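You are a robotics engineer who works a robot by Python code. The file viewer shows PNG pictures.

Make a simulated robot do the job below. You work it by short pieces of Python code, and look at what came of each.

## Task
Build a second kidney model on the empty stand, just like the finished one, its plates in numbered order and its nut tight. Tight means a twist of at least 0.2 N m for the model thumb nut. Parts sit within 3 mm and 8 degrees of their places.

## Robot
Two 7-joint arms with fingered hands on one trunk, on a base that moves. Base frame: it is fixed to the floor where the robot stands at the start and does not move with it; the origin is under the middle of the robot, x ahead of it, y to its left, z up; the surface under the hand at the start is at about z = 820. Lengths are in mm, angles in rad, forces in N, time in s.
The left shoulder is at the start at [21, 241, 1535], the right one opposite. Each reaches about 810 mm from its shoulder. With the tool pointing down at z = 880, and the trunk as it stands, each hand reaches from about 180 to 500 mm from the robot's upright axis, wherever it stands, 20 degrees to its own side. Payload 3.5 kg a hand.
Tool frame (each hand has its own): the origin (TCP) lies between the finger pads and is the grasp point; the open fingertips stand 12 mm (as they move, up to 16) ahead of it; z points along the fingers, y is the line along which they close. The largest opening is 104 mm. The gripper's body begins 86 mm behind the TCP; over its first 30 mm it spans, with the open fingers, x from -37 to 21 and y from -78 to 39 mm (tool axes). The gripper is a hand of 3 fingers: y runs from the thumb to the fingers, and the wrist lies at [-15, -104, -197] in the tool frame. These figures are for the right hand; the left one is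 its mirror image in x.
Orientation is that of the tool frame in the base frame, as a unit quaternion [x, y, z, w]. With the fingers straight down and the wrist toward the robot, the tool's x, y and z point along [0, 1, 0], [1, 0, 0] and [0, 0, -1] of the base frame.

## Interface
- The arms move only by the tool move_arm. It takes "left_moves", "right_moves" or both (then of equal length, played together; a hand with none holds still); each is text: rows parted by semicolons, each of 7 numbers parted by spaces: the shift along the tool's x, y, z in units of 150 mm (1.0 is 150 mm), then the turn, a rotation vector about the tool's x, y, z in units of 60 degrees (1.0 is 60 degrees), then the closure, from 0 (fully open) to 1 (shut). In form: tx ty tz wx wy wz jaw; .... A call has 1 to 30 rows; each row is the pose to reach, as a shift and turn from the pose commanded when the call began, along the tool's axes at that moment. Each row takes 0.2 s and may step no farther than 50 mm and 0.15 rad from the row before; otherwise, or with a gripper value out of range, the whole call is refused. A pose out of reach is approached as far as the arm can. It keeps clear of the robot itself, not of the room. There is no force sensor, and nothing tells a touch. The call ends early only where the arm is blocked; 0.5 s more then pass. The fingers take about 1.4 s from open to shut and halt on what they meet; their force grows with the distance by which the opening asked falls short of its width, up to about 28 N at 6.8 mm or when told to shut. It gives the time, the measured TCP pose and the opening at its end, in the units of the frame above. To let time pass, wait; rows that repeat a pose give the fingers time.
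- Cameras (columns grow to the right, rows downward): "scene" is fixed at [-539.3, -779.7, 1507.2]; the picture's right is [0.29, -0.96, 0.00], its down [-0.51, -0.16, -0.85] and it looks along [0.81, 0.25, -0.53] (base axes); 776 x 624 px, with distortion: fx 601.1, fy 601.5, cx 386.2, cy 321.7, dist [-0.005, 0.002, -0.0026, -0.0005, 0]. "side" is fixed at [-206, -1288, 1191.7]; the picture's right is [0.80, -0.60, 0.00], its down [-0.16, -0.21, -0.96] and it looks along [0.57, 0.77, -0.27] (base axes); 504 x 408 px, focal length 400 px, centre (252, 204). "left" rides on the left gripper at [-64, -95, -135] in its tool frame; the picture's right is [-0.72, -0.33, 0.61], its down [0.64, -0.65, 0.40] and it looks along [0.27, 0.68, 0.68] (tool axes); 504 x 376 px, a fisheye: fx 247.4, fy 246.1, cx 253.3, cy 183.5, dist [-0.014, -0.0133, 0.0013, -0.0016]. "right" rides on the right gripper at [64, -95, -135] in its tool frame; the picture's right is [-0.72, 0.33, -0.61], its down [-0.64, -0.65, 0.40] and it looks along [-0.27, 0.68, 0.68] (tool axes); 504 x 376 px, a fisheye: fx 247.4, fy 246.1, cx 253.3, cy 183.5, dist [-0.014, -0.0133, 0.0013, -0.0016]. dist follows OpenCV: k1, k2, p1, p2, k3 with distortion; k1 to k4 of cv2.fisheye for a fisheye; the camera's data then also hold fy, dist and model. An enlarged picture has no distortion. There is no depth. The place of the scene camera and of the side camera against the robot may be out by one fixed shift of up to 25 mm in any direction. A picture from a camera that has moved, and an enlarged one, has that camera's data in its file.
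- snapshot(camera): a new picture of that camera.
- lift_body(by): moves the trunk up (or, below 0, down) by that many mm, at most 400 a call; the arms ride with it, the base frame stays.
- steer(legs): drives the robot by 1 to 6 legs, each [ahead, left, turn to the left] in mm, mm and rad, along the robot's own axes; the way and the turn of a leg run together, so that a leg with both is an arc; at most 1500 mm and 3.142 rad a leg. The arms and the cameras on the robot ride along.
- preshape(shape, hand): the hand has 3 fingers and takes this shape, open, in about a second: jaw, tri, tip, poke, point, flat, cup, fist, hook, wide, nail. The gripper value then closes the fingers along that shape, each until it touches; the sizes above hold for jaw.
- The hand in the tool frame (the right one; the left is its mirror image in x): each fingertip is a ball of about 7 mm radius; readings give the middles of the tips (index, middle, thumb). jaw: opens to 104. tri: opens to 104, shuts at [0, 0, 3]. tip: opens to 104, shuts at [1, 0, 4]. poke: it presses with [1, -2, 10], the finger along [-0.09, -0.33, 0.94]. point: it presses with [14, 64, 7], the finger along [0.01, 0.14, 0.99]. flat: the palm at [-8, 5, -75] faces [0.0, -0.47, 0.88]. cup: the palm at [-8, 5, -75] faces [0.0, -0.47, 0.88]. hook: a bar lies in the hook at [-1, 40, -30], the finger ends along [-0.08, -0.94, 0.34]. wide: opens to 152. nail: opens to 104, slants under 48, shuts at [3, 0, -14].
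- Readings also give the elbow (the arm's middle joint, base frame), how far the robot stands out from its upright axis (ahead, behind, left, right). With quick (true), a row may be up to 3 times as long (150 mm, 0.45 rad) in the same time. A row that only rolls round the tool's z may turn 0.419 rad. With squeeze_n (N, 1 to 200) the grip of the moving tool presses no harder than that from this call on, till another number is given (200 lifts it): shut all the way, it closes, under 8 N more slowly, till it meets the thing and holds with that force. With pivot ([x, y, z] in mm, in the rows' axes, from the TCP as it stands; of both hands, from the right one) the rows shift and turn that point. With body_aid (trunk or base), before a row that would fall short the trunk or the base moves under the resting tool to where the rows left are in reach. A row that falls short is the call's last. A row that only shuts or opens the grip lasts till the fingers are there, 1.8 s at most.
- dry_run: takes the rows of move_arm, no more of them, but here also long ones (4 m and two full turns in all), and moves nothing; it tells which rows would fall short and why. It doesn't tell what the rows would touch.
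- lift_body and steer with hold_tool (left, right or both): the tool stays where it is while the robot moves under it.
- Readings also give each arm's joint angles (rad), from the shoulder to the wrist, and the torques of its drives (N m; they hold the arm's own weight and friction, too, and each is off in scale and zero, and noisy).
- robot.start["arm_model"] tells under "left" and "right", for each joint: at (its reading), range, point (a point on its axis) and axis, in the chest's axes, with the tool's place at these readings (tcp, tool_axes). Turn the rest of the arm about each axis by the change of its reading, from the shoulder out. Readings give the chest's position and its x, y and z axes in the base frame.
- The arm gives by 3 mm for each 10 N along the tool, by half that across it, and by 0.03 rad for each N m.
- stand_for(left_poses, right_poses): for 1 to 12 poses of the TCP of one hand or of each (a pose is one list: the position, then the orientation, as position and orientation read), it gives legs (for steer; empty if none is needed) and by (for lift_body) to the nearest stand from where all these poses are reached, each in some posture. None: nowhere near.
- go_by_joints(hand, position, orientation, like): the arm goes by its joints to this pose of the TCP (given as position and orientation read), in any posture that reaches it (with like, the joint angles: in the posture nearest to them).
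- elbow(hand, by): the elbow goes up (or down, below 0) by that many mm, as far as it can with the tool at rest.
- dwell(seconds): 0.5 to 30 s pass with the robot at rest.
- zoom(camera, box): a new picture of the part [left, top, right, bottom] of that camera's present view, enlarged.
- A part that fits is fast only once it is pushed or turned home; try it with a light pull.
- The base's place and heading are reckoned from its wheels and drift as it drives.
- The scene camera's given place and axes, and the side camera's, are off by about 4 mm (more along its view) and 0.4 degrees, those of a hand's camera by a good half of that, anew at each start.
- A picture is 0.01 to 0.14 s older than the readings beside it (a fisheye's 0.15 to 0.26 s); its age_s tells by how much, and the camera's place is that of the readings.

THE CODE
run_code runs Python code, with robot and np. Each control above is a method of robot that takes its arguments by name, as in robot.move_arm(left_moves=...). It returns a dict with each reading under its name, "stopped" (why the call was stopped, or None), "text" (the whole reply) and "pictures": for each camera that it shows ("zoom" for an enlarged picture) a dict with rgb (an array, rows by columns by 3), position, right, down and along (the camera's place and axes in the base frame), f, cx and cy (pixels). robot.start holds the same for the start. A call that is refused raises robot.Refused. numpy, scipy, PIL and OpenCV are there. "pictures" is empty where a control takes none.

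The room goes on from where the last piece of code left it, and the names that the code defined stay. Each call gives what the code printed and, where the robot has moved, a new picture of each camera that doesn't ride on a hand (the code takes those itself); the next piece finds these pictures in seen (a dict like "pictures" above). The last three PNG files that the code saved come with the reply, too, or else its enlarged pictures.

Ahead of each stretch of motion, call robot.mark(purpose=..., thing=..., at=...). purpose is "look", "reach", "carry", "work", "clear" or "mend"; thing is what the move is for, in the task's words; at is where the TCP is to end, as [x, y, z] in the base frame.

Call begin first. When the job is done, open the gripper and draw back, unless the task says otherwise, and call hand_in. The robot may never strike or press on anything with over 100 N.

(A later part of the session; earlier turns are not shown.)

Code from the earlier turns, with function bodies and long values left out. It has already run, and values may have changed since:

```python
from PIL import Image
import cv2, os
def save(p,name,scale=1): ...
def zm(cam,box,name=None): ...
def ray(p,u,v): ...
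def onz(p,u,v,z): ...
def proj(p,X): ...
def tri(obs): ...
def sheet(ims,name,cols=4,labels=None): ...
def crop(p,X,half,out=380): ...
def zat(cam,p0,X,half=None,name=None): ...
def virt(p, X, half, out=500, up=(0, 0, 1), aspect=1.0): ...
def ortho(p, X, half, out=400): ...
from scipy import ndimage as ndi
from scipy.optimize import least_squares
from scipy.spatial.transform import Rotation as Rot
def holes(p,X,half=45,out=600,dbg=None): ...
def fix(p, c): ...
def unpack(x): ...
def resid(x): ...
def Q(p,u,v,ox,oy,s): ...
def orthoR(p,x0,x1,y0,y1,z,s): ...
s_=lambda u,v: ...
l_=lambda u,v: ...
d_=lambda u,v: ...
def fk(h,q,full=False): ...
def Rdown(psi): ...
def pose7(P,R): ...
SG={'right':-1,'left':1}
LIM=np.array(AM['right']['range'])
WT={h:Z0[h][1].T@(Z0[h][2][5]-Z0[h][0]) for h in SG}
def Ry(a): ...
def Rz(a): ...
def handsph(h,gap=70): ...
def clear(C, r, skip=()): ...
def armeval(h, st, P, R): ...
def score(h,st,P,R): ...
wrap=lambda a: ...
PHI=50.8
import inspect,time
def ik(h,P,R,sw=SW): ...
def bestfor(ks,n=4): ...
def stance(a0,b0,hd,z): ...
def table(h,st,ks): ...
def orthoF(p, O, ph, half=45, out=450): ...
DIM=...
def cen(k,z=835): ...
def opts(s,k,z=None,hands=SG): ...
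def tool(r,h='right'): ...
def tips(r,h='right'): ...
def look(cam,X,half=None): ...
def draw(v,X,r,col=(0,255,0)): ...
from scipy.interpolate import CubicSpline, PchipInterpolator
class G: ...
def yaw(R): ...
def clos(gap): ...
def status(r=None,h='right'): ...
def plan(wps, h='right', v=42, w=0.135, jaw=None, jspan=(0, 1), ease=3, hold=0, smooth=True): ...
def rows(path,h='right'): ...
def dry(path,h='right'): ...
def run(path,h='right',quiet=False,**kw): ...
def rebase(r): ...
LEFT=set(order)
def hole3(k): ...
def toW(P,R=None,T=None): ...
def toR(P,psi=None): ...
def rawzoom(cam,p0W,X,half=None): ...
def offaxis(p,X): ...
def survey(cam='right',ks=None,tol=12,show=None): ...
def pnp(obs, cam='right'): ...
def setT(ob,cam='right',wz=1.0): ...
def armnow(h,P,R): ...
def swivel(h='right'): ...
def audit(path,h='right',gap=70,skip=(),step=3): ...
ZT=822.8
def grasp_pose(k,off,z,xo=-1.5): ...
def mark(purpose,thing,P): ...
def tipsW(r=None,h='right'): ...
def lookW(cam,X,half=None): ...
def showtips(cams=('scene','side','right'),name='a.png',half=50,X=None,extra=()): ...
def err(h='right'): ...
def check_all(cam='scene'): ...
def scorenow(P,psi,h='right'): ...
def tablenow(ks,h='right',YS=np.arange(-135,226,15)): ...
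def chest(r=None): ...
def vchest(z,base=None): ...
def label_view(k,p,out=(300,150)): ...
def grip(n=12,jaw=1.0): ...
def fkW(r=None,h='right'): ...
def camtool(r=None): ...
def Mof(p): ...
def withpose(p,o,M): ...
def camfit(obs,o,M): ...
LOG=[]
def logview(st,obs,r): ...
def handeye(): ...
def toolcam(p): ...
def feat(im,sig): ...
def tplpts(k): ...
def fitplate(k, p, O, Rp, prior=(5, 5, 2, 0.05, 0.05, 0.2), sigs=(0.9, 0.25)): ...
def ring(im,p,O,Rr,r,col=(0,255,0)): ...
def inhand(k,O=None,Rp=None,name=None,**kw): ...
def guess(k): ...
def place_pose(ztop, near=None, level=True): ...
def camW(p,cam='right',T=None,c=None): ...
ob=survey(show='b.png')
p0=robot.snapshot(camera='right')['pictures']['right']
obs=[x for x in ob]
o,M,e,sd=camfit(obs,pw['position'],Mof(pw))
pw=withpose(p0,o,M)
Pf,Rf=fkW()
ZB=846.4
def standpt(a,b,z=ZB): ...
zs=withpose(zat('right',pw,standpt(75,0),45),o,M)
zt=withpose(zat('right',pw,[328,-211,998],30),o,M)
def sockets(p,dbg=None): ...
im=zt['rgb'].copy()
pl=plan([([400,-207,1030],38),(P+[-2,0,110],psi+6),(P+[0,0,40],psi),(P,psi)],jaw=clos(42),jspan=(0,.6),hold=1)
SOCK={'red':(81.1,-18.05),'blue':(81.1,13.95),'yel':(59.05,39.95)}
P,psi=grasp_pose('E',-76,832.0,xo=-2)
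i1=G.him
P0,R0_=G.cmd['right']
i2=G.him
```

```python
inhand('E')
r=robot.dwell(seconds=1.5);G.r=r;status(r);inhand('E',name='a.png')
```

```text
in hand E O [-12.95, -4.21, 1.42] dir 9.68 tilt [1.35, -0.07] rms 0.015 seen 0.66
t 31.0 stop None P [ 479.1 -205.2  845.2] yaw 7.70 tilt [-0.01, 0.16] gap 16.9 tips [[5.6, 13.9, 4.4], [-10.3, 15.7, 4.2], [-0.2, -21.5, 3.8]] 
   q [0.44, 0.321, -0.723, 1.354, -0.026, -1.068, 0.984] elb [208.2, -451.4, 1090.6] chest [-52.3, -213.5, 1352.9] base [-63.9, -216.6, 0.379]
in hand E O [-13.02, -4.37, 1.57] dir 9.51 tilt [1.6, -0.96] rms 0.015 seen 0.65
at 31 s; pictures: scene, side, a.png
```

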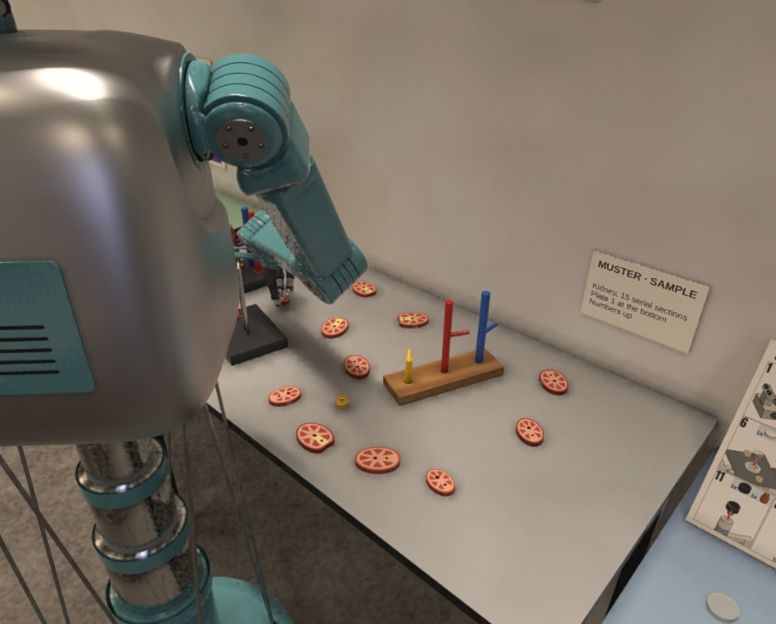

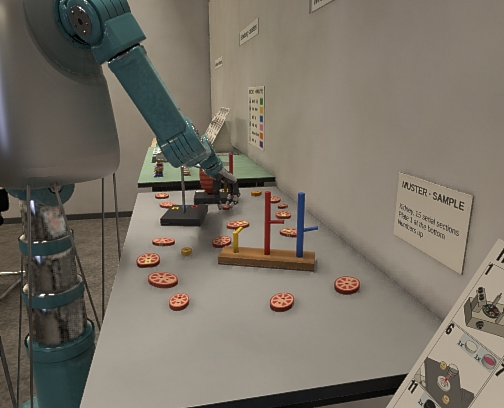

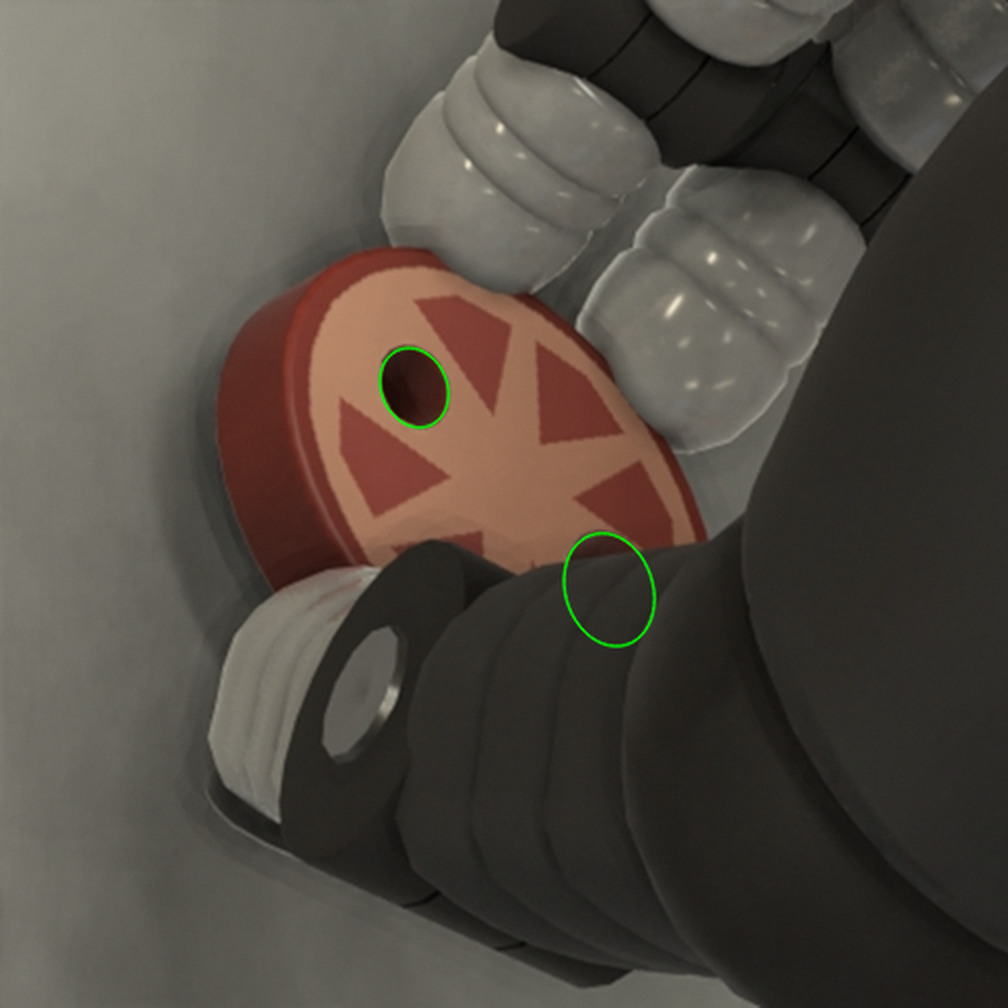

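```python
LEFT.discard('E')
def settle(path,n=2):
    # soften the last step and let the arm come to rest, so that the fisheye's picture is current
    if len(path)>1:
        a,b=path[-2],path[-1];rv=Rot.from_matrix(b[1]@a[1].T).as_rotvec()
        if np.linalg.norm(b[0]-a[0])>4 or np.linalg.norm(rv)>0.02:
            path=path[:-1]+[(a[0]+.8*(b[0]-a[0]),Rot.from_rotvec(.8*rv).as_matrix()@a[1],b[2],a[3]+.8*(b[3]-a[3])),b]
    return path+[path[-1]]*n
def locate(show=None,verbose=True):
    # true pose of the hand from the plates on the table and the stand's sockets
    obs=survey(show=show);p0=robot.snapshot(camera='right')['pictures']['right'];pw=camW(p0);o,M=pw['position'],Mof(pw)
    if obs: o,M,e,sd=camfit(obs,o,M)
    pw2=withpose(p0,o,M);so={}
    z=zat('right',pw2,standpt(72,8),48) if offaxis(pw2,standpt(72,8))<55 else None
    if z is not None:
        zs=withpose(z,o,M);so=sockets(zs);zz={a:b for a,b in z.items() if a!='rgb'}
        if verbose: print(' sockets off',{n:(round(v[0]-SOCK[n][0],2),round(v[1]-SOCK[n][1],2)) for n,v in so.items()})
        if len(obs)<8 and G.usesock:
            obs=obs+[(n,standpt(*SOCK[n]),zz,proj(zs,standpt(v[0],v[1])),None) for n,v in so.items()]
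            if obs: o,M,e,sd=camfit(obs,pw['position'],Mof(pw))
    if verbose and obs: print(' cam off',(o-pw['position']).round(2).tolist(),np.degrees(Rot.from_matrix(M@Mof(pw).T).as_rotvec()).round(2).tolist(),'rms %.3f'%e,'sd',sd[:3].round(2).tolist(),sorted({x[0] for x in obs}))
    G.Rw=M@G.cM.T;G.Pw=o-G.Rw@G.ct;G.pw=withpose(p0,o,M);G.so=so;G.nobs=len(obs)
G.usesock=True
def rodview(name=None,zlo=None):
    z=zat('right',G.pw,standpt(9,0,960),70);z=withpose(z,G.pw['position'],Mof(G.pw));im=z['rgb'].copy()
    for a,zt,r_ in [(0,1007.8,3),(18,990.4,2)]:
        for zz in np.arange(zt,ZB,-32): ring(im,z,standpt(a,0,zz),np.eye(3),r_+.9)
    if name: Image.fromarray(im).resize((1008,1008),Image.LANCZOS).save(name)
    return im
def misfit():
    O=G.Pw+G.Rw@G.hO;Rp=G.Rw@G.hR;U=Rz(np.radians(G.phi))
    e=U.T@(O-np.r_[G.rod[:2],0]);a=wrap(np.degrees(np.arctan2(Rp[1,0],Rp[0,0]))-G.phi)
    print(' big hole off',e[:2].round(2).tolist(),'top z %.1f'%O[2],'yaw off %.2f'%a,'tilt',np.degrees(U.T@Rp[:,2])[:2].round(2).tolist())
    return O,Rp
def aim(ztop):
    # command that brings the part onto the rods' axis, from the measured pose
    Rw=Rz(np.radians(G.phi))@G.hR.T;Pw=np.r_[G.rod[:2],ztop]-Rw@G.hO;U=Rz(-G.T[3])
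    P=G.cmd['right'][0]+U@(Pw-G.Pw);Rr=U@(Rw@G.Rw.T)@U.T@G.cmd['right'][1]
    psi=G.psi['right']+wrap(yaw(Rr)-G.psi['right'])
    return P,psi,np.degrees(Rot.from_matrix(Rr@Rdown(psi).T).as_rotvec()[:2])
hv=place_pose(1023.0);print(hv)
P0=G.cmd['right'][0]
pl=settle(plan([(P0+[0,0,80],5),([445,-205,1015],-8),([385,-205,1038],-22,hv[2]*.7),hv],v=40));audit(pl,gap=25,step=2);print(dry(pl))
```

```text
(array([ 332.4, -203.9, 1023.6]), -28.99700916510045, array([1.9, 0.1]))
swivel now 40.0
0 [ 480. -205.  858.] psi 7 hand 24 d 480 | limits ok (-25.0, 135.0) clear ok (-25.0, 135.0)
2 [ 480. -205.  922.] psi 5 hand 65 d 444 | limits ok (-25.0, 135.0) clear ok (-25.0, 135.0)
4 [ 460. -205.  995.] psi -3 hand 91 d 401 | limits ok (-20.0, 135.0) clear ok (-20.0, 135.0)
6 [ 406. -205. 1035.] psi -17 hand 58 d 363 | limits ok (-15.0, 140.0) clear ok (-15.0, 140.0)
8 [ 344. -204. 1029.] psi -27 hand 17 d 340 | limits ok (-15.0, 145.0) clear ok (-15.0, 145.0)
10 [ 332. -204. 1024.] psi -28 hand 13 d 338 | limits ok (-15.0, 140.0) clear ok (-15.0, 140.0)
12 [ 332. -204. 1024.] psi -28 hand 13 d 338 | limits ok (-15.0, 140.0) clear ok (-15.0, 140.0)
every row is in reach
right fingertips at the last pose, as now bent (base frame): [[347.0, -205.0, 1019.0], [339.0, -221.0, 1019.0], [313.0, -193.0, 1020.0]]
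at 31 s; pictures: scene, side
```

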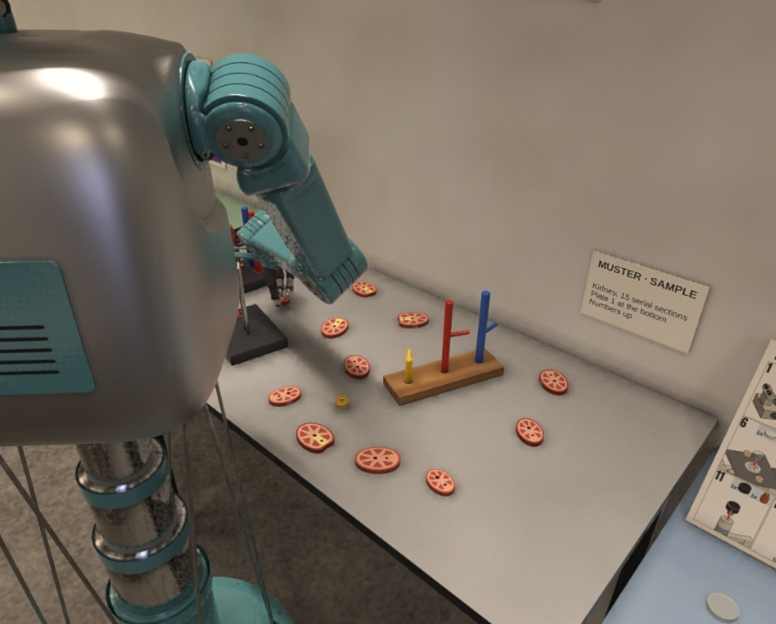

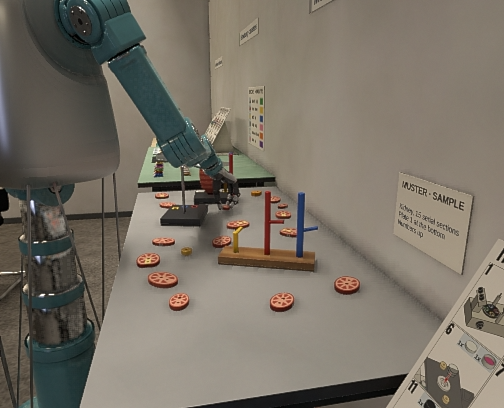

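```python
mark('carry','plate 1',hv[0]-[0,0,62]);run(pl);print(swivel())
inhand('E');locate();misfit();sheet([G.him,rodview()],'a.png',2)
```

```text
t 35.4 stop None P [ 332.2 -203.8 1023.5] yaw -29.06 tilt [-0.12, 1.79] gap 16.5 tips [[6.9, 15.2, 4.7], [-10.3, 15.7, 4.2], [-0.1, -19.9, 3.8]] 
   q [1.442, 0.415, -1.876, 2.105, 0.918, -1.88, 2.635] elb [351.0, -412.1, 1294.6] chest [-52.3, -213.6, 1353.1] base [-63.9, -216.6, 0.379]
95.0
in hand E O [-12.33, -3.82, 2.37] dir 8.41 tilt [-0.96, 0.11] rms 0.012 seen 0.66
 sockets off {'red': (-0.19, -0.09), 'blue': (-0.2, -0.15), 'yel': (-0.16, -0.18)}
 cam off [-0.66, -0.58, -0.15] [-0.14, 0.02, -0.06] rms 0.032 sd [0.09, 0.08, 0.1] ['B', 'C', 'D', 'F', 'J', 'M', 'N']
 big hole off [-0.48, -0.38] top z 1022.3 yaw off 1.01 tilt [-2.24, -1.41]
at 35 s; pictures: scene, side, a.png
```

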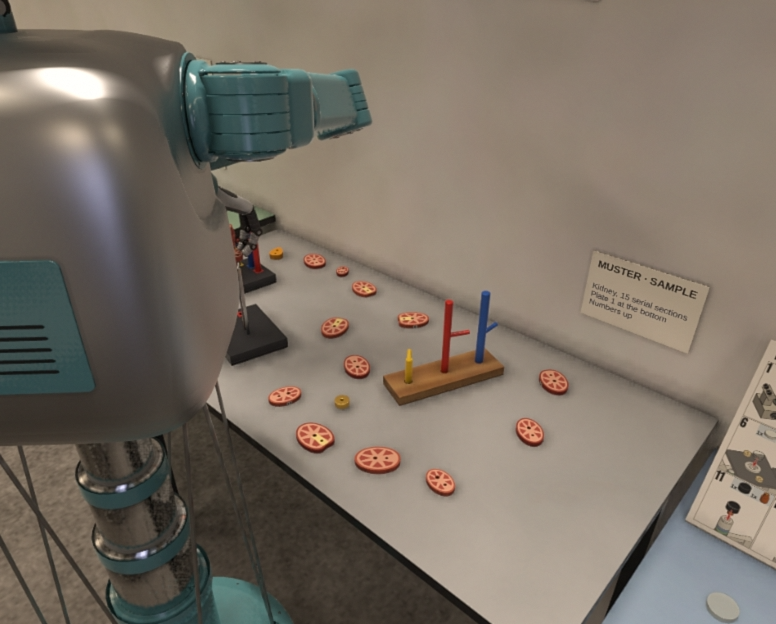

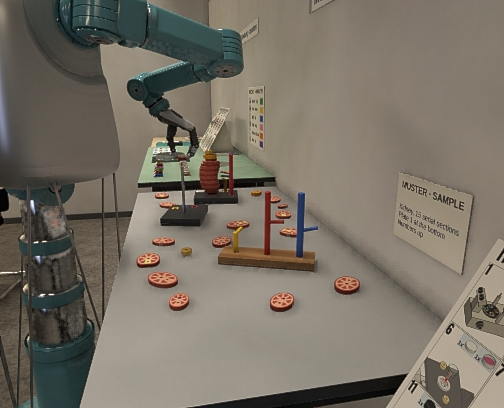

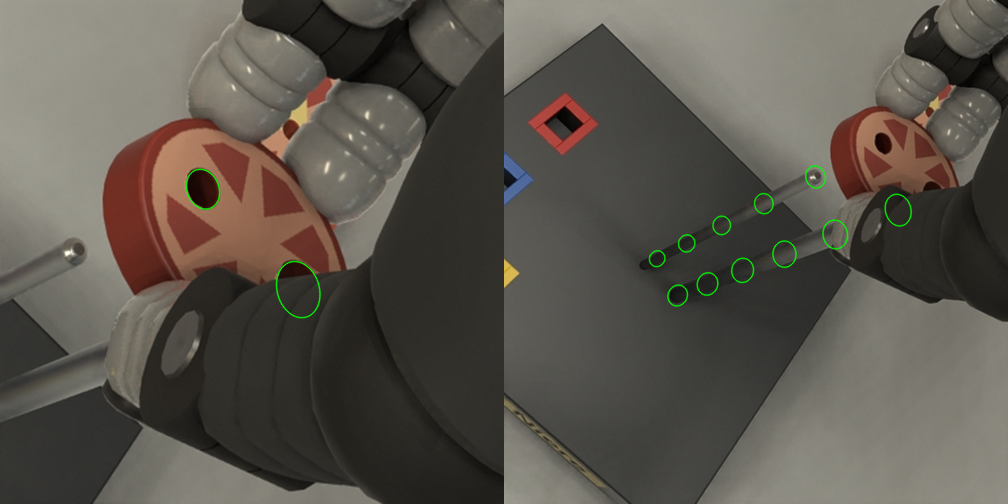

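```python
a1=aim(1019.5);a2=aim(1002.0)
run(plan([a1,a2],v=6,w=0.04,ease=1,smooth=False,hold=2))
inhand('E');locate();misfit();sheet([G.him,rodview()],'a.png',2)
```

```text
t 36.8 stop None P [ 331.  -204.  1003.5] yaw -30.00 tilt [-0.42, -0.64] gap 16.9 tips [[6.9, 15.2, 4.7], [-10.3, 15.7, 4.2], [-0.1, -19.8, 3.1]] 
   q [1.463, 0.356, -1.951, 2.033, 0.956, -1.838, 2.665] elb [353.4, -397.5, 1295.6] chest [-50.5, -213.6, 1351.0] base [-63.9, -216.6, 0.379]
in hand E O [-12.19, -3.82, 1.98] dir 9.30 tilt [0.62, 0.53] rms 0.012 seen 0.64
 sockets off {'red': (-0.15, -0.09), 'blue': (-0.19, -0.15), 'yel': (-0.15, -0.15)}
 cam off [-0.52, -0.64, 0.97] [0.11, 0.12, 0.0] rms 0.056 sd [0.09, 0.07, 0.09] ['B', 'C', 'D', 'F', 'J', 'M', 'N']
 big hole off [0.62, 0.37] top z 1003.0 yaw off -0.83 tilt [1.5, -0.41]
at 37 s; pictures: scene, side, a.png
```

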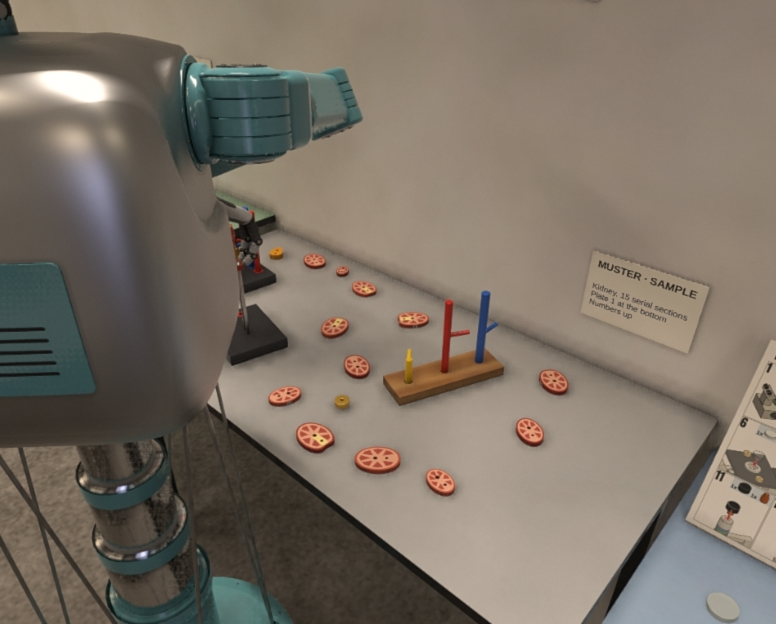

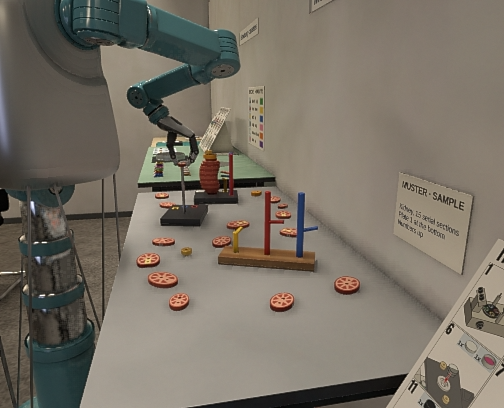

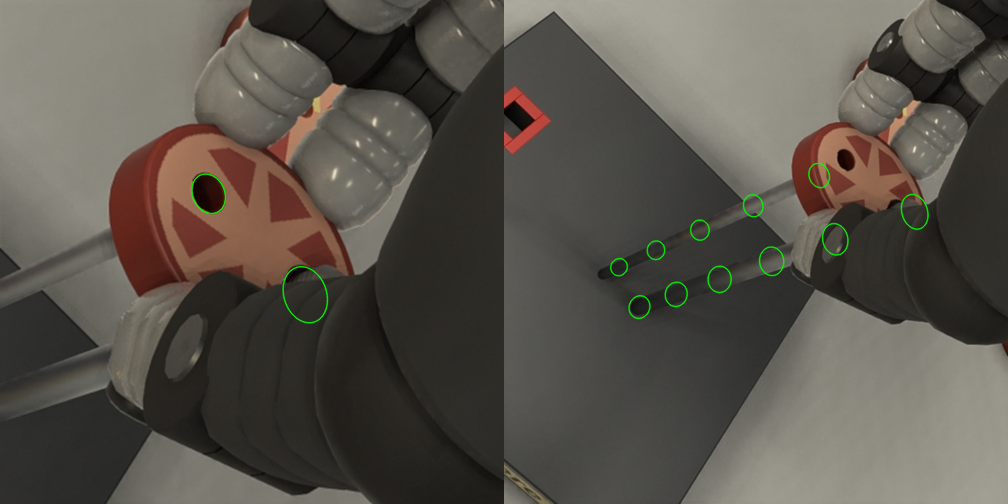

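```python
def blend(a,f):
    # only part f of the sideways and turning correction
    P0,R0=G.cmd['right'];t0=np.degrees(Rot.from_matrix(R0@Rdown(G.psi['right']).T).as_rotvec()[:2])
    return np.r_[P0[:2]+f*(a[0][:2]-P0[:2]),a[0][2]],G.psi['right']+f*(a[1]-G.psi['right']),t0+f*(a[2]-t0)
a1=blend(aim(998),.5);a2=blend(aim(962),.5)
run(plan([a1,a2],v=9,w=0.04,ease=2,smooth=False,hold=1))
inhand('E');locate();misfit()
ims=[G.him]
for cam in ['side','scene']:
    X=standpt(5,0,985);ims.append(virt(lookW(cam,X),X,75,out=504)['rgb'])
sheet(ims,'a.png',3)
```

```text
t 38.4 stop None P [ 331.7 -203.4  961.1] yaw -29.59 tilt [-0.03, -0.41] gap 16.9 tips [[6.9, 15.2, 4.7], [-10.3, 15.7, 4.2], [-0.1, -19.8, 3.1]] 
   q [1.379, 0.333, -2.007, 1.957, 0.857, -1.784, 2.67] elb [343.9, -394.2, 1270.4] chest [-50.4, -213.6, 1351.0] base [-63.9, -216.6, 0.379]
in hand E O [-11.93, -4.08, 1.6] dir 9.57 tilt [-0.18, 1.03] rms 0.017 seen 0.54
 sockets off {'red': (-0.17, -0.19), 'blue': (-0.2, -0.15), 'yel': (-0.15, -0.24)}
 cam off [-0.57, 0.29, 0.99] [-0.24, 0.25, 0.12] rms 0.056 sd [0.07, 0.1, 0.12] ['B', 'C', 'D', 'F', 'I', 'J', 'M']
 big hole off [0.58, 0.71] top z 963.1 yaw off -0.57 tilt [0.39, -0.7]
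at 38 s; pictures: scene, side, a.png
```

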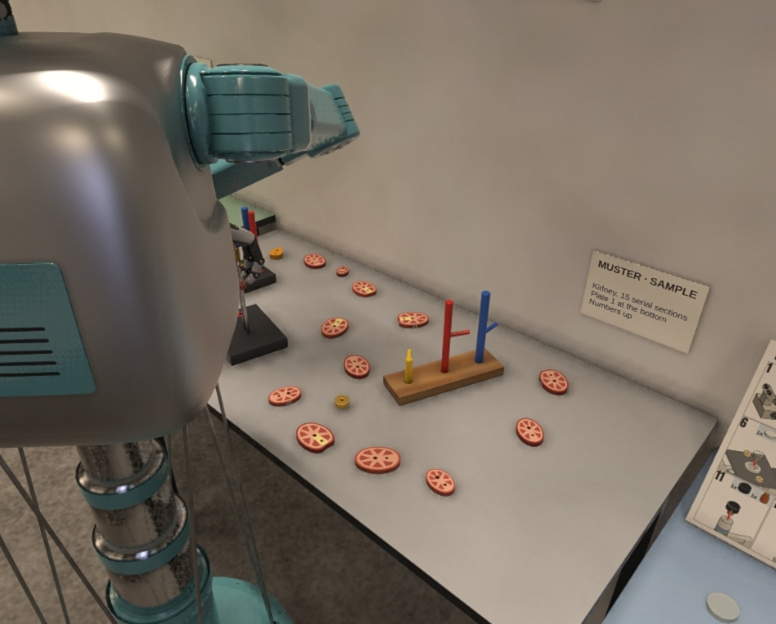

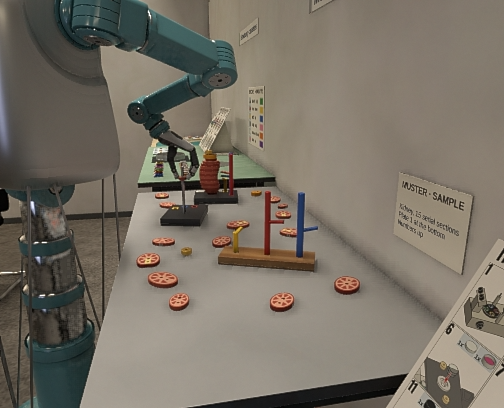

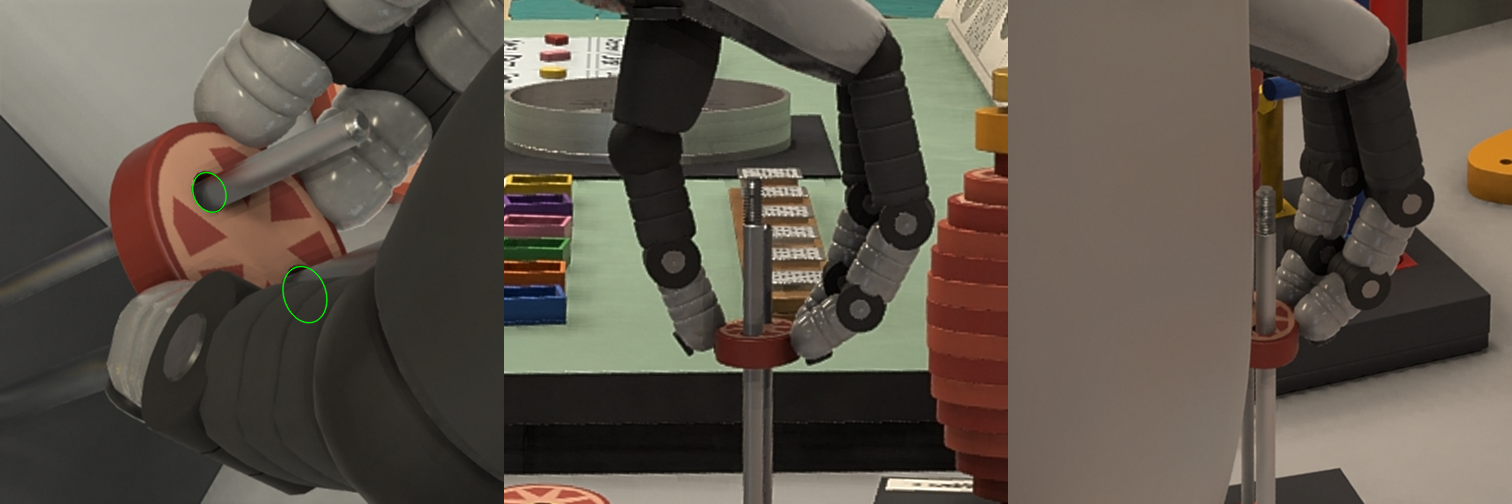

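```python
a2=blend(aim(940),.6)
pl=plan([a2],v=12,ease=2);run(pl,quiet=True)
mark('clear','plate 1',a2[0])
P0,R0_=G.cmd['right'];run([(P0,R0_,clos(52),G.psi['right'])])
ims=[]
for cam in ['side','left','right']:
    X=standpt(5,0,860);p=lookW(cam,X);ims.append(virt(p,X,45,out=504)['rgb'])
sheet(ims,'a.png',3)
P,psi=grasp_pose('M',90,ZT+32,xo=-2)
pl=settle(plan([(P0+[-12,-22,55],-30),([265,-320,1010],-32),(P+[25,45,70],psi),(P,psi)]));audit(pl,gap=52,step=2);print(dry(pl))
```

```text
t 41.0 stop None P [ 330.6 -204.5  939.7] yaw -29.59 tilt [0.49, -0.38] gap 52.2 tips [[6.9, 32.5, 3.7], [-11.1, 33.2, 3.8], [-0.3, -33.5, 3.1]] 
   q [1.339, 0.312, -2.049, 1.899, 0.81, -1.74, 2.686] elb [340.0, -386.3, 1261.4] chest [-52.7, -214.3, 1352.5] base [-63.9, -216.6, 0.379]
swivel now 100.0
0 [ 331. -207.  953.] psi -29 hand 15 d 375 | limits ok (-20.0, 130.0) clear ok (-20.0, 130.0)
2 [ 311. -243. 1001.] psi -30 hand 30 d 316 | limits ok (-20.0, 120.0) clear ok (-20.0, 120.0)
4 [ 269. -314. 1010.] psi -31 hand 102 d 244 | limits ok None clear ok None
6 [ 229.1 -386.4 1005.5] out of reach
8 [ 191.7 -459.   992. ] out of reach
10 [ 155.6 -530.4  970.8] out of reach
12 [ 120. -599.  941.] psi -36 hand 127 d 246 | limits ok None clear ok None
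14 [  91. -654.  889.] psi -36 hand 168 d 322 | limits ok (-20.0, 90.0) clear ok (-20.0, 90.0)
16 [  81. -671.  856.] psi -36 hand 185 d 360 | limits ok (-15.0, 95.0) clear ok (-15.0, 95.0)
18 [  80. -672.  854.] psi -36 hand 186 d 363 | limits ok (-15.0, 95.0) clear ok (-15.0, 95.0)
19 [  80. -672.  854.] psi -36 hand 186 d 363 | limits ok (-15.0, 95.0) clear ok (-15.0, 95.0)
right hand would fall short: row 6, 7, 8, 9, 10, 11, 12, 13, 14, 15, 16, 17, 18, 19, 20 (row 6: joint 4, 6 at its end (1 is at the shoulder); short by 29.0 mm and 0.0 rad; another posture of the arm reaches the last pose; with body_aid the robot looks for a place from which the rows are in reach)
right fingertips at the last pose, as now bent (base frame): [[109.0, -685.0, 850.0], [99.0, -700.0, 850.0], [50.0, -651.0, 851.0]]
at 41 s; pictures: scene, side, a.png
```

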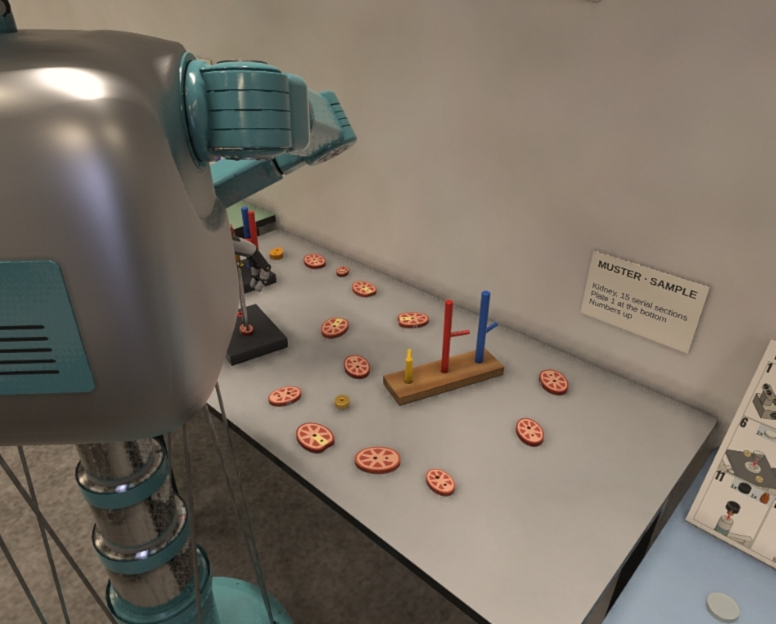

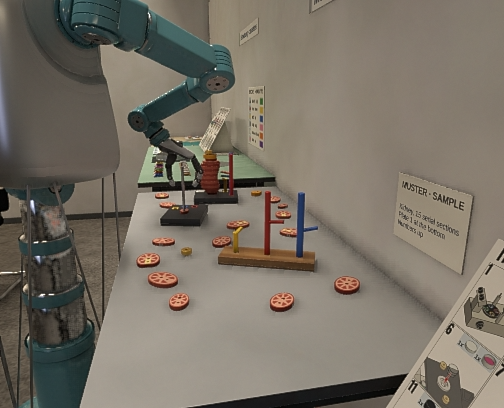

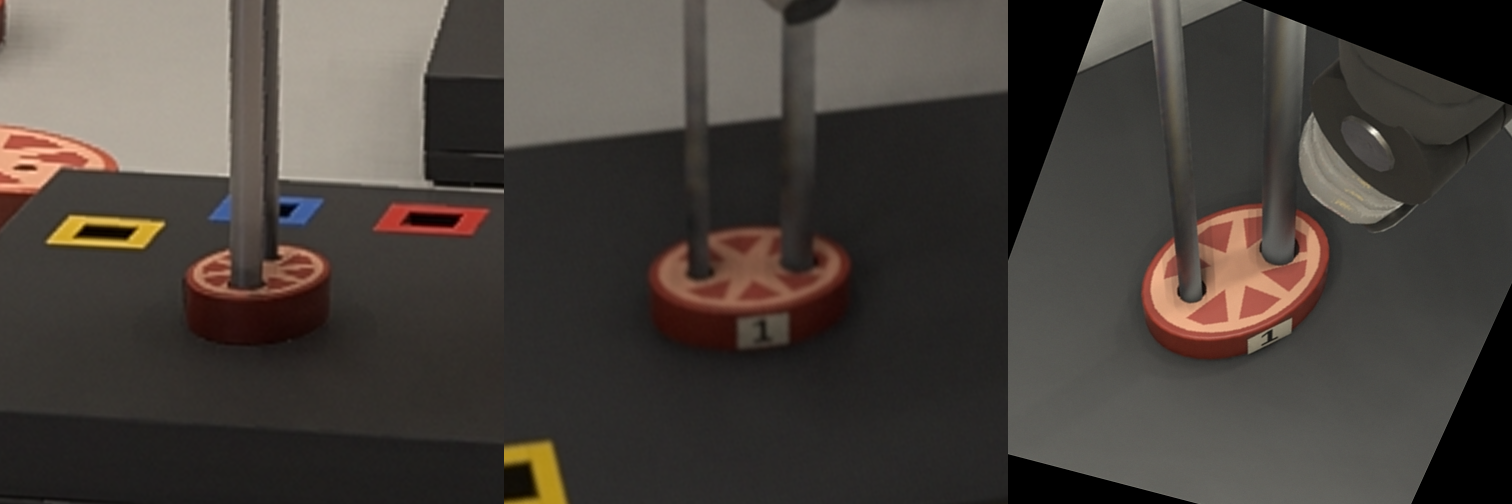

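```python
from scipy.optimize import minimize
SW2=np.radians(np.arange(35,111,12.5))
BOX={'stand':lambda:(standpt(24,0,0),G.phi,80,60,847),'sample':lambda:(np.array([537.5,-61,0]),-32.5,80,60,847),'rack':lambda:(np.array([328.4,-622.2,0]),-47.5,110,35,843)}
def lowclear(C,r):
    best=C[...,2]-r-833
    for k,f in BOX.items():
        c,a,L,W,z=f();D=(C-c)@Rz(np.radians(a))
        best=np.minimum(best,np.sqrt(np.maximum(abs(D[...,0])-L,0)**2+np.maximum(abs(D[...,1])-W,0)**2+np.maximum(C[...,2]-z,0)**2)-r)
    return best.min(-1)
def posecost(P,psi,h,sph,o,Rb):
    R=Rdown(psi);C=toW(P)+sph[0]@R.T;hc=clear(C,sph[1]);lc=lowclear(C,sph[1])
    Pc=Rb.T@(P-o);Rc=Rb.T@R;S=np.array([20,240.5*SG[h],0]);W=Pc+Rc@WT[h];d=np.linalg.norm(W-S)
    Cc=Pc+sph[0]@Rc.T;body=(np.hypot(Cc[:,0],Cc[:,1])-sph[1]-np.interp(Cc[:,2],[-450,-350,-250,0,100],[150,185,180,150,100])).min()
    s=ik(h,Pc,Rc,SW2)
    if s is None: return d,hc,lc,body,-0.2,0
    q,E,W,mg,d=s
    A=np.stack([S+(E-S)*.7,E,E+(W-E)*.3,E+(W-E)*.55,E+(W-E)*.8,np.tile(W,(len(E),1))],1);cl=clear(toW(o)+A@Rb.T,np.array([56,70,56,45,45,46]))
    mg=np.minimum(q-LIM[:,0],LIM[:,1]-q)[:,[0,1,2,4,5,6]].min(1);ok=mg>mg.max()-0.35
    return d,hc,lc,body,mg.max(),cl[ok].min()
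def route(head,tail,h='right',gap=60,held=0,nm=2,init=None,verbose=True,need=30):
    # head, tail: fixed waypoints at both ends; the ones between are optimised
    c,r=handsph(h,gap)
    if held: c=np.r_[c,[[held-6,0,6],[-held+6,0,6]]];r=np.r_[r,8,8]
    o,Rb=chest();A=np.r_[head[-1][0],head[-1][1]] if head else np.r_[G.cmd[h][0],G.psi[h]];B=np.r_[tail[0][0],tail[0][1]]
    ea,eb=[np.array(posecost(X[:3],X[3],h,(c,r),o,Rb)) for X in (A,B)]
    u=np.linspace(0,1,26)[1:-1];kn=np.linspace(0,1,nm+2)
    def lim(i,want,w=.22): return np.minimum(want,np.minimum(ea[i]+np.maximum(want-ea[i],0)*u/w,eb[i]+np.maximum(want-eb[i],0)*(1-u)/w))
    L=[lim(0,285),lim(1,need),lim(2,35),lim(3,25),lim(4,.25),lim(5,need)]
    def ev(x):
        F=PchipInterpolator(kn,np.r_[[A],x.reshape(-1,4),[B]])(np.r_[0,u,1]);return F,np.array([posecost(f[:3],f[3],h,(c,r),o,Rb) for f in F[1:-1]])
    def res(x):
        F,e=ev(x);D=np.diff(F,axis=0)*[1,1,1,3]
        return np.r_[D.ravel()*.12,np.diff(D,axis=0).ravel()*.25,np.concatenate([np.maximum(L[i]-e[:,i],0)*w for i,w in enumerate([1,1.5,1.5,1,100,1])]),np.maximum(e[:,0]-max(555,ea[0],eb[0]),0)]
    X0=A+(B-A)*kn[1:-1,None];best=None
    for dx in ([init] if init is not None else [(0,0,0,0),(70,-35,70,0),(20,-10,-70,0)]):
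        s=least_squares(res,(X0+dx).ravel(),diff_step=None,x_scale=50,max_nfev=25,jac=lambda x:(lambda r0:np.stack([(res(x+d)-r0)/1.5 for d in np.eye(len(x))*1.5],1))(res(x)))
        if best is None or s.cost<best.cost: best=s
    F,e=ev(best.x)
    if verbose: print('route',best.x.reshape(-1,4).round().tolist(),'min d %d hand %d low %d body %d margin %.2f arm %d'%tuple(e.min(0)),'max d %d'%e[:,0].max())
    t0=np.array(head[-1][2]) if head and len(head[-1])>2 else np.zeros(2);t1=np.array(tail[0][2]) if len(tail[0])>2 else np.zeros(2)
    return list(head)+[(F[i,:3],F[i,3],t0+(t1-t0)*i/25) for i in (3,6,9,12,15,18,22)]+list(tail)
t0=time.time()
P,psi=grasp_pose('M',90,ZT+32,xo=-2)
wp=route([(P0+[-4,-7,40],-30),(P0+[-14,-26,72],-30)],[(P+[0,0,22],psi),(P,psi)],gap=52)
pl=settle(plan(wp));print(time.time()-t0,len(pl));audit(pl,gap=52,step=2);print(dry(pl))
```

```text
route [[268.0, -357.0, 886.0, -2.0], [202.0, -542.0, 886.0, 22.0]] min d 284 hand 29 low 34 body 38 margin 0.11 arm 114 max d 346
30.395607948303223 25
swivel now 100.0
0 [ 332. -205.  953.] psi -29 hand 16 d 376 | limits ok (-20.0, 130.0) clear ok (-20.0, 130.0)
2 [ 317. -233. 1010.] psi -29 hand 22 d 321 | limits ok (-20.0, 125.0) clear ok (-20.0, 125.0)
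4 [ 300. -274.  940.] psi -18 hand 46 d 310 | limits ok (-30.0, 125.0) clear ok (-30.0, 125.0)
6 [ 276. -336.  892.] psi -5 hand 102 d 300 | limits ok (-30.0, 115.0) clear ok (-30.0, 115.0)
8 [ 249. -415.  886.] psi 8 hand 120 d 284 | limits ok (0.0, 135.0) clear ok (0.0, 135.0)
10 [ 223. -495.  886.] psi 19 hand 52 d 301 | limits ok (30.0, 165.0) clear ok (30.0, 165.0)
12 [ 185. -569.  886.] psi 20 hand 39 d 330 | limits ok (-20.0, 85.0) clear ok (-20.0, 85.0)
14 [ 149. -614.  883.] psi 6 hand 84 d 343 | limits ok (-20.0, 85.0) clear ok (-20.0, 85.0)
16 [ 122. -640.  880.] psi -9 hand 122 d 345 | limits ok (-30.0, 90.0) clear ok (-30.0, 90.0)
18 [  97. -660.  879.] psi -24 hand 159 d 344 | limits ok (-25.0, 90.0) clear ok (-25.0, 90.0)
20 [  80. -672.  868.] psi -36 hand 186 d 352 | limits ok (-20.0, 90.0) clear ok (-20.0, 90.0)
22 [  80. -672.  854.] psi -36 hand 186 d 363 | limits ok (-15.0, 95.0) clear ok (-15.0, 95.0)
24 [  80. -672.  854.] psi -36 hand 186 d 363 | limits ok (-15.0, 95.0) clear ok (-15.0, 95.0)
every row is in reach
right fingertips at the last pose, as now bent (base frame): [[109.0, -685.0, 850.0], [99.0, -700.0, 850.0], [50.0, -651.0, 851.0]]
at 41 s; pictures: scene, side
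```

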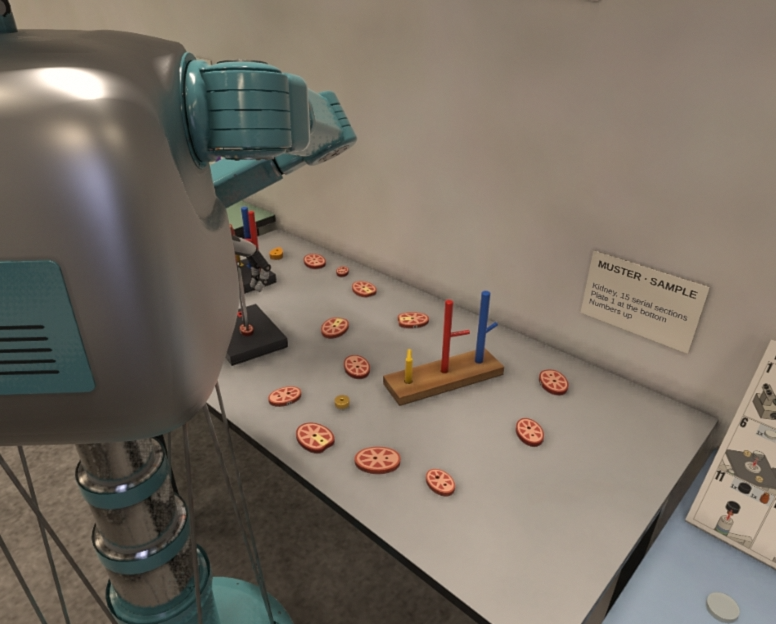

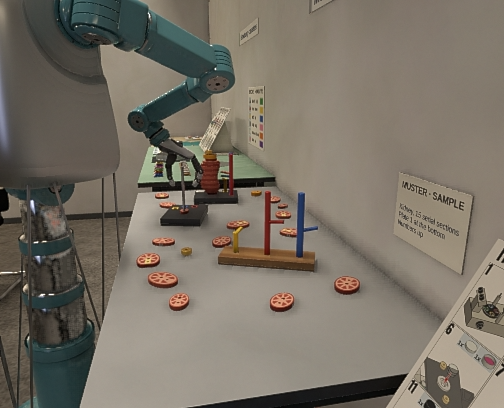

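```python
xt=Rdown(-30)[:,0]
wp=route([(P0-xt*25+[0,0,14],-30),(P0-xt*65+[0,0,14],-28)],[(P+[0,0,18],psi),(P,psi)],gap=52,init=(20,-10,-30,0))
pl=settle(plan(wp));audit(pl,gap=52,step=2);t=dry(pl);print(t)
if t.startswith('every'):
    mark('reach','plate 2',P-[0,0,22]);run(pl);print(swivel())
    guess('M');print('expected',G.hO);inhand('M',name='a.png')
```

```text
route [[248.0, -375.0, 877.0, -24.0], [197.0, -564.0, 887.0, -66.0]] min d 284 hand 29 low 32 body 40 margin 0.10 arm 113 max d 331
swivel now 100.0
0 [ 327. -213.  948.] psi -29 hand 11 d 372 | limits ok (-20.0, 125.0) clear ok (-20.0, 125.0)
2 [ 294. -270.  947.] psi -27 hand 46 d 316 | limits ok (-30.0, 110.0) clear ok (-30.0, 110.0)
4 [ 268. -323.  891.] psi -24 hand 87 d 317 | limits ok (-30.0, 110.0) clear ok (-30.0, 110.0)
6 [ 241. -398.  878.] psi -26 hand 115 d 296 | limits ok (-30.0, 115.0) clear ok (-30.0, 115.0)
8 [ 228. -456.  881.] psi -41 hand 60 d 287 | limits ok (-20.0, 110.0) clear ok (-20.0, 110.0)
10 [ 217. -505.  885.] psi -56 hand 30 d 284 | limits ok (-10.0, 110.0) clear ok (-10.0, 110.0)
12 [ 189. -578.  887.] psi -64 hand 63 d 284 | limits ok (20.0, 140.0) clear ok (20.0, 140.0)
14 [ 135. -639.  881.] psi -55 hand 135 d 303 | limits ok (65.0, 85.0) clear ok (65.0, 85.0)
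16 [  91. -667.  876.] psi -40 hand 177 d 335 | limits ok (-20.0, 90.0) clear ok (-20.0, 90.0)
18 [  80. -672.  856.] psi -36 hand 186 d 361 | limits ok (-15.0, 95.0) clear ok (-15.0, 95.0)
20 [  80. -672.  854.] psi -36 hand 186 d 363 | limits ok (-15.0, 95.0) clear ok (-15.0, 95.0)
21 [  80. -672.  854.] psi -36 hand 186 d 363 | limits ok (-15.0, 95.0) clear ok (-15.0, 95.0)
every row is in reach
right fingertips at the last pose, as now bent (base frame): [[109.0, -685.0, 850.0], [99.0, -700.0, 850.0], [50.0, -651.0, 851.0]]
t 45.9 stop None P [  80.1 -671.5  852.3] yaw -36.25 tilt [-0.15, -0.21] gap 52.1 tips [[6.9, 32.5, 3.7], [-11.1, 33.2, 3.8], [0.3, -34.8, 3.1]] 
   q [-0.998, 1.316, -0.86, 1.986, -0.737, -1.274, 2.99] elb [93.5, -723.5, 1288.4] chest [-52.4, -213.6, 1354.6] base [-63.9, -216.6, 0.379]
170.0
expected [ 5.3  0.  23.1]
in hand M O [5.42, 1.73, 22.38] dir 179.93 tilt [-0.39, 0.14] rms 0.011 seen 0.97
at 46 s; pictures: scene, side, a.png
```

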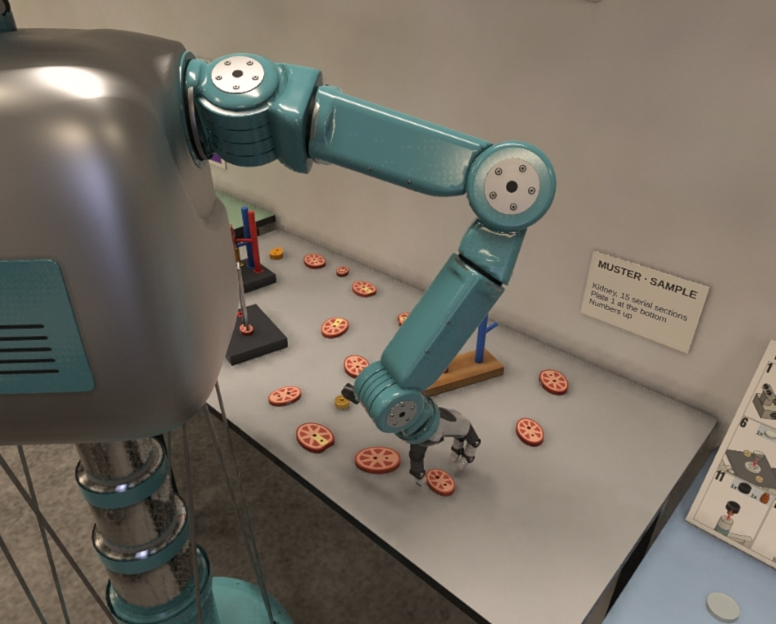

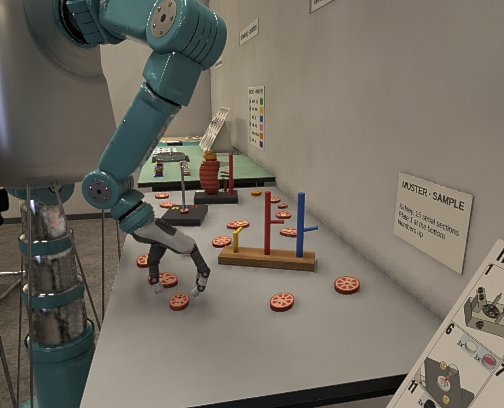

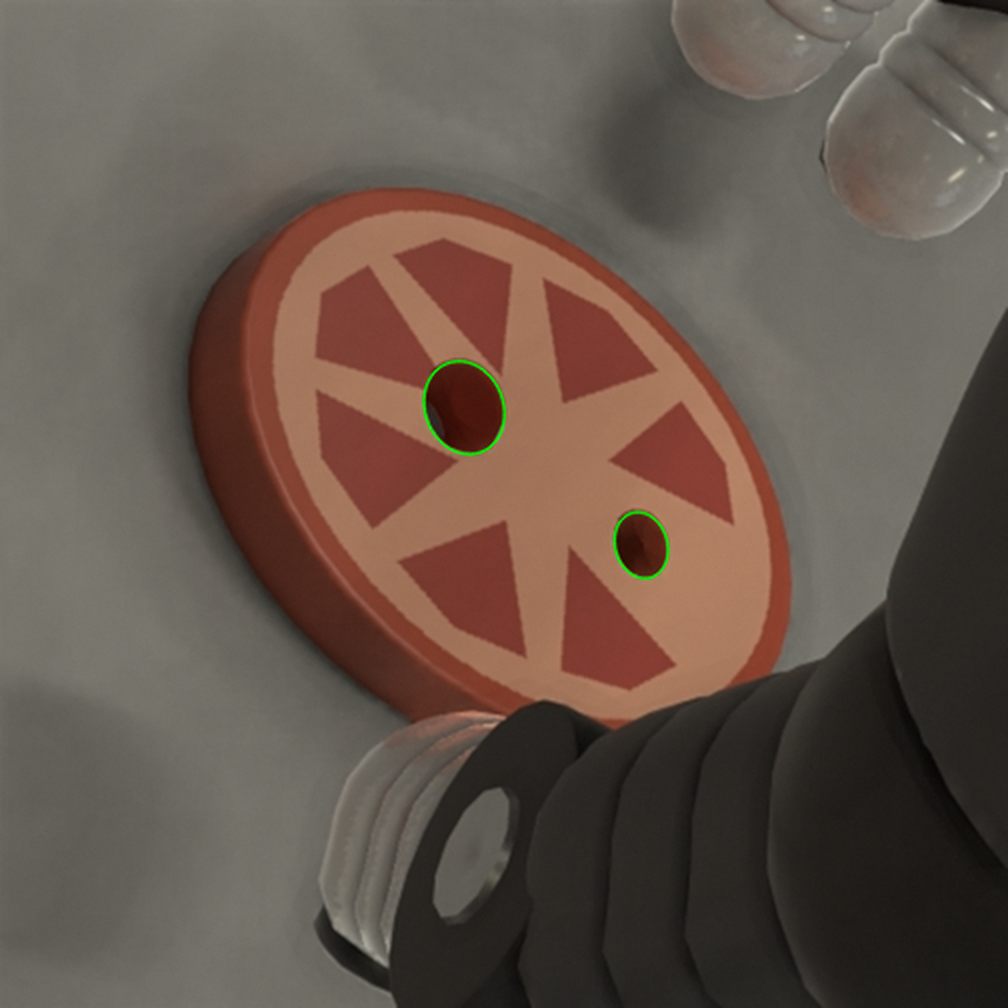

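```python
def down(k,ztop=1.2,xo=-2,yo=-1,v=9,gap=None):
    P0,R0=G.cmd['right'];C=G.hO+G.hR[:,0]*DIM[k][0]
    d=R0@np.array([C[0]-xo,C[1]-yo,C[2]-ztop]);mid=P0+np.r_[d[:2],d[2]*.5]
    run(plan([(mid,G.psi['right']),(P0+d,G.psi['right'])],v=v,ease=2,smooth=False),quiet=True)
    G.hO=G.hO-R0.T@d+[0,0,.5]
def shut(k,n=5):
    P,R=G.cmd['right'];r=run([(P,R,1.0,G.psi['right'])],squeeze_n=n)
down('M');shut('M');inhand('M',name='a.png');print(G.r['text'].split('\n')[-7:-5])
```

```text
t 48.4 stop None P [  80.9 -673.3  832.2] yaw -36.41 tilt [-0.31, -0.15] gap 30.6 tips [[6.0, 22.3, 4.1], [-11.0, 23.0, 4.0], [-0.2, -23.7, 3.4]] 
   q [-0.89, 1.271, -0.934, 1.909, -0.726, -1.237, 2.981] elb [86.4, -719.0, 1272.2] chest [-52.5, -213.6, 1354.1] base [-63.9, -216.6, 0.379]
in hand M O [4.6, -2.21, 2.82] dir 179.94 tilt [-0.25, 0.02] rms 0.011 seen 0.74
['right_elbow: [86.4, -719.0, 1272.2]', "right joints allow a turn about the tool's z of: [2.618, -2.443]"]
at 48 s; pictures: scene, side, a.png
```

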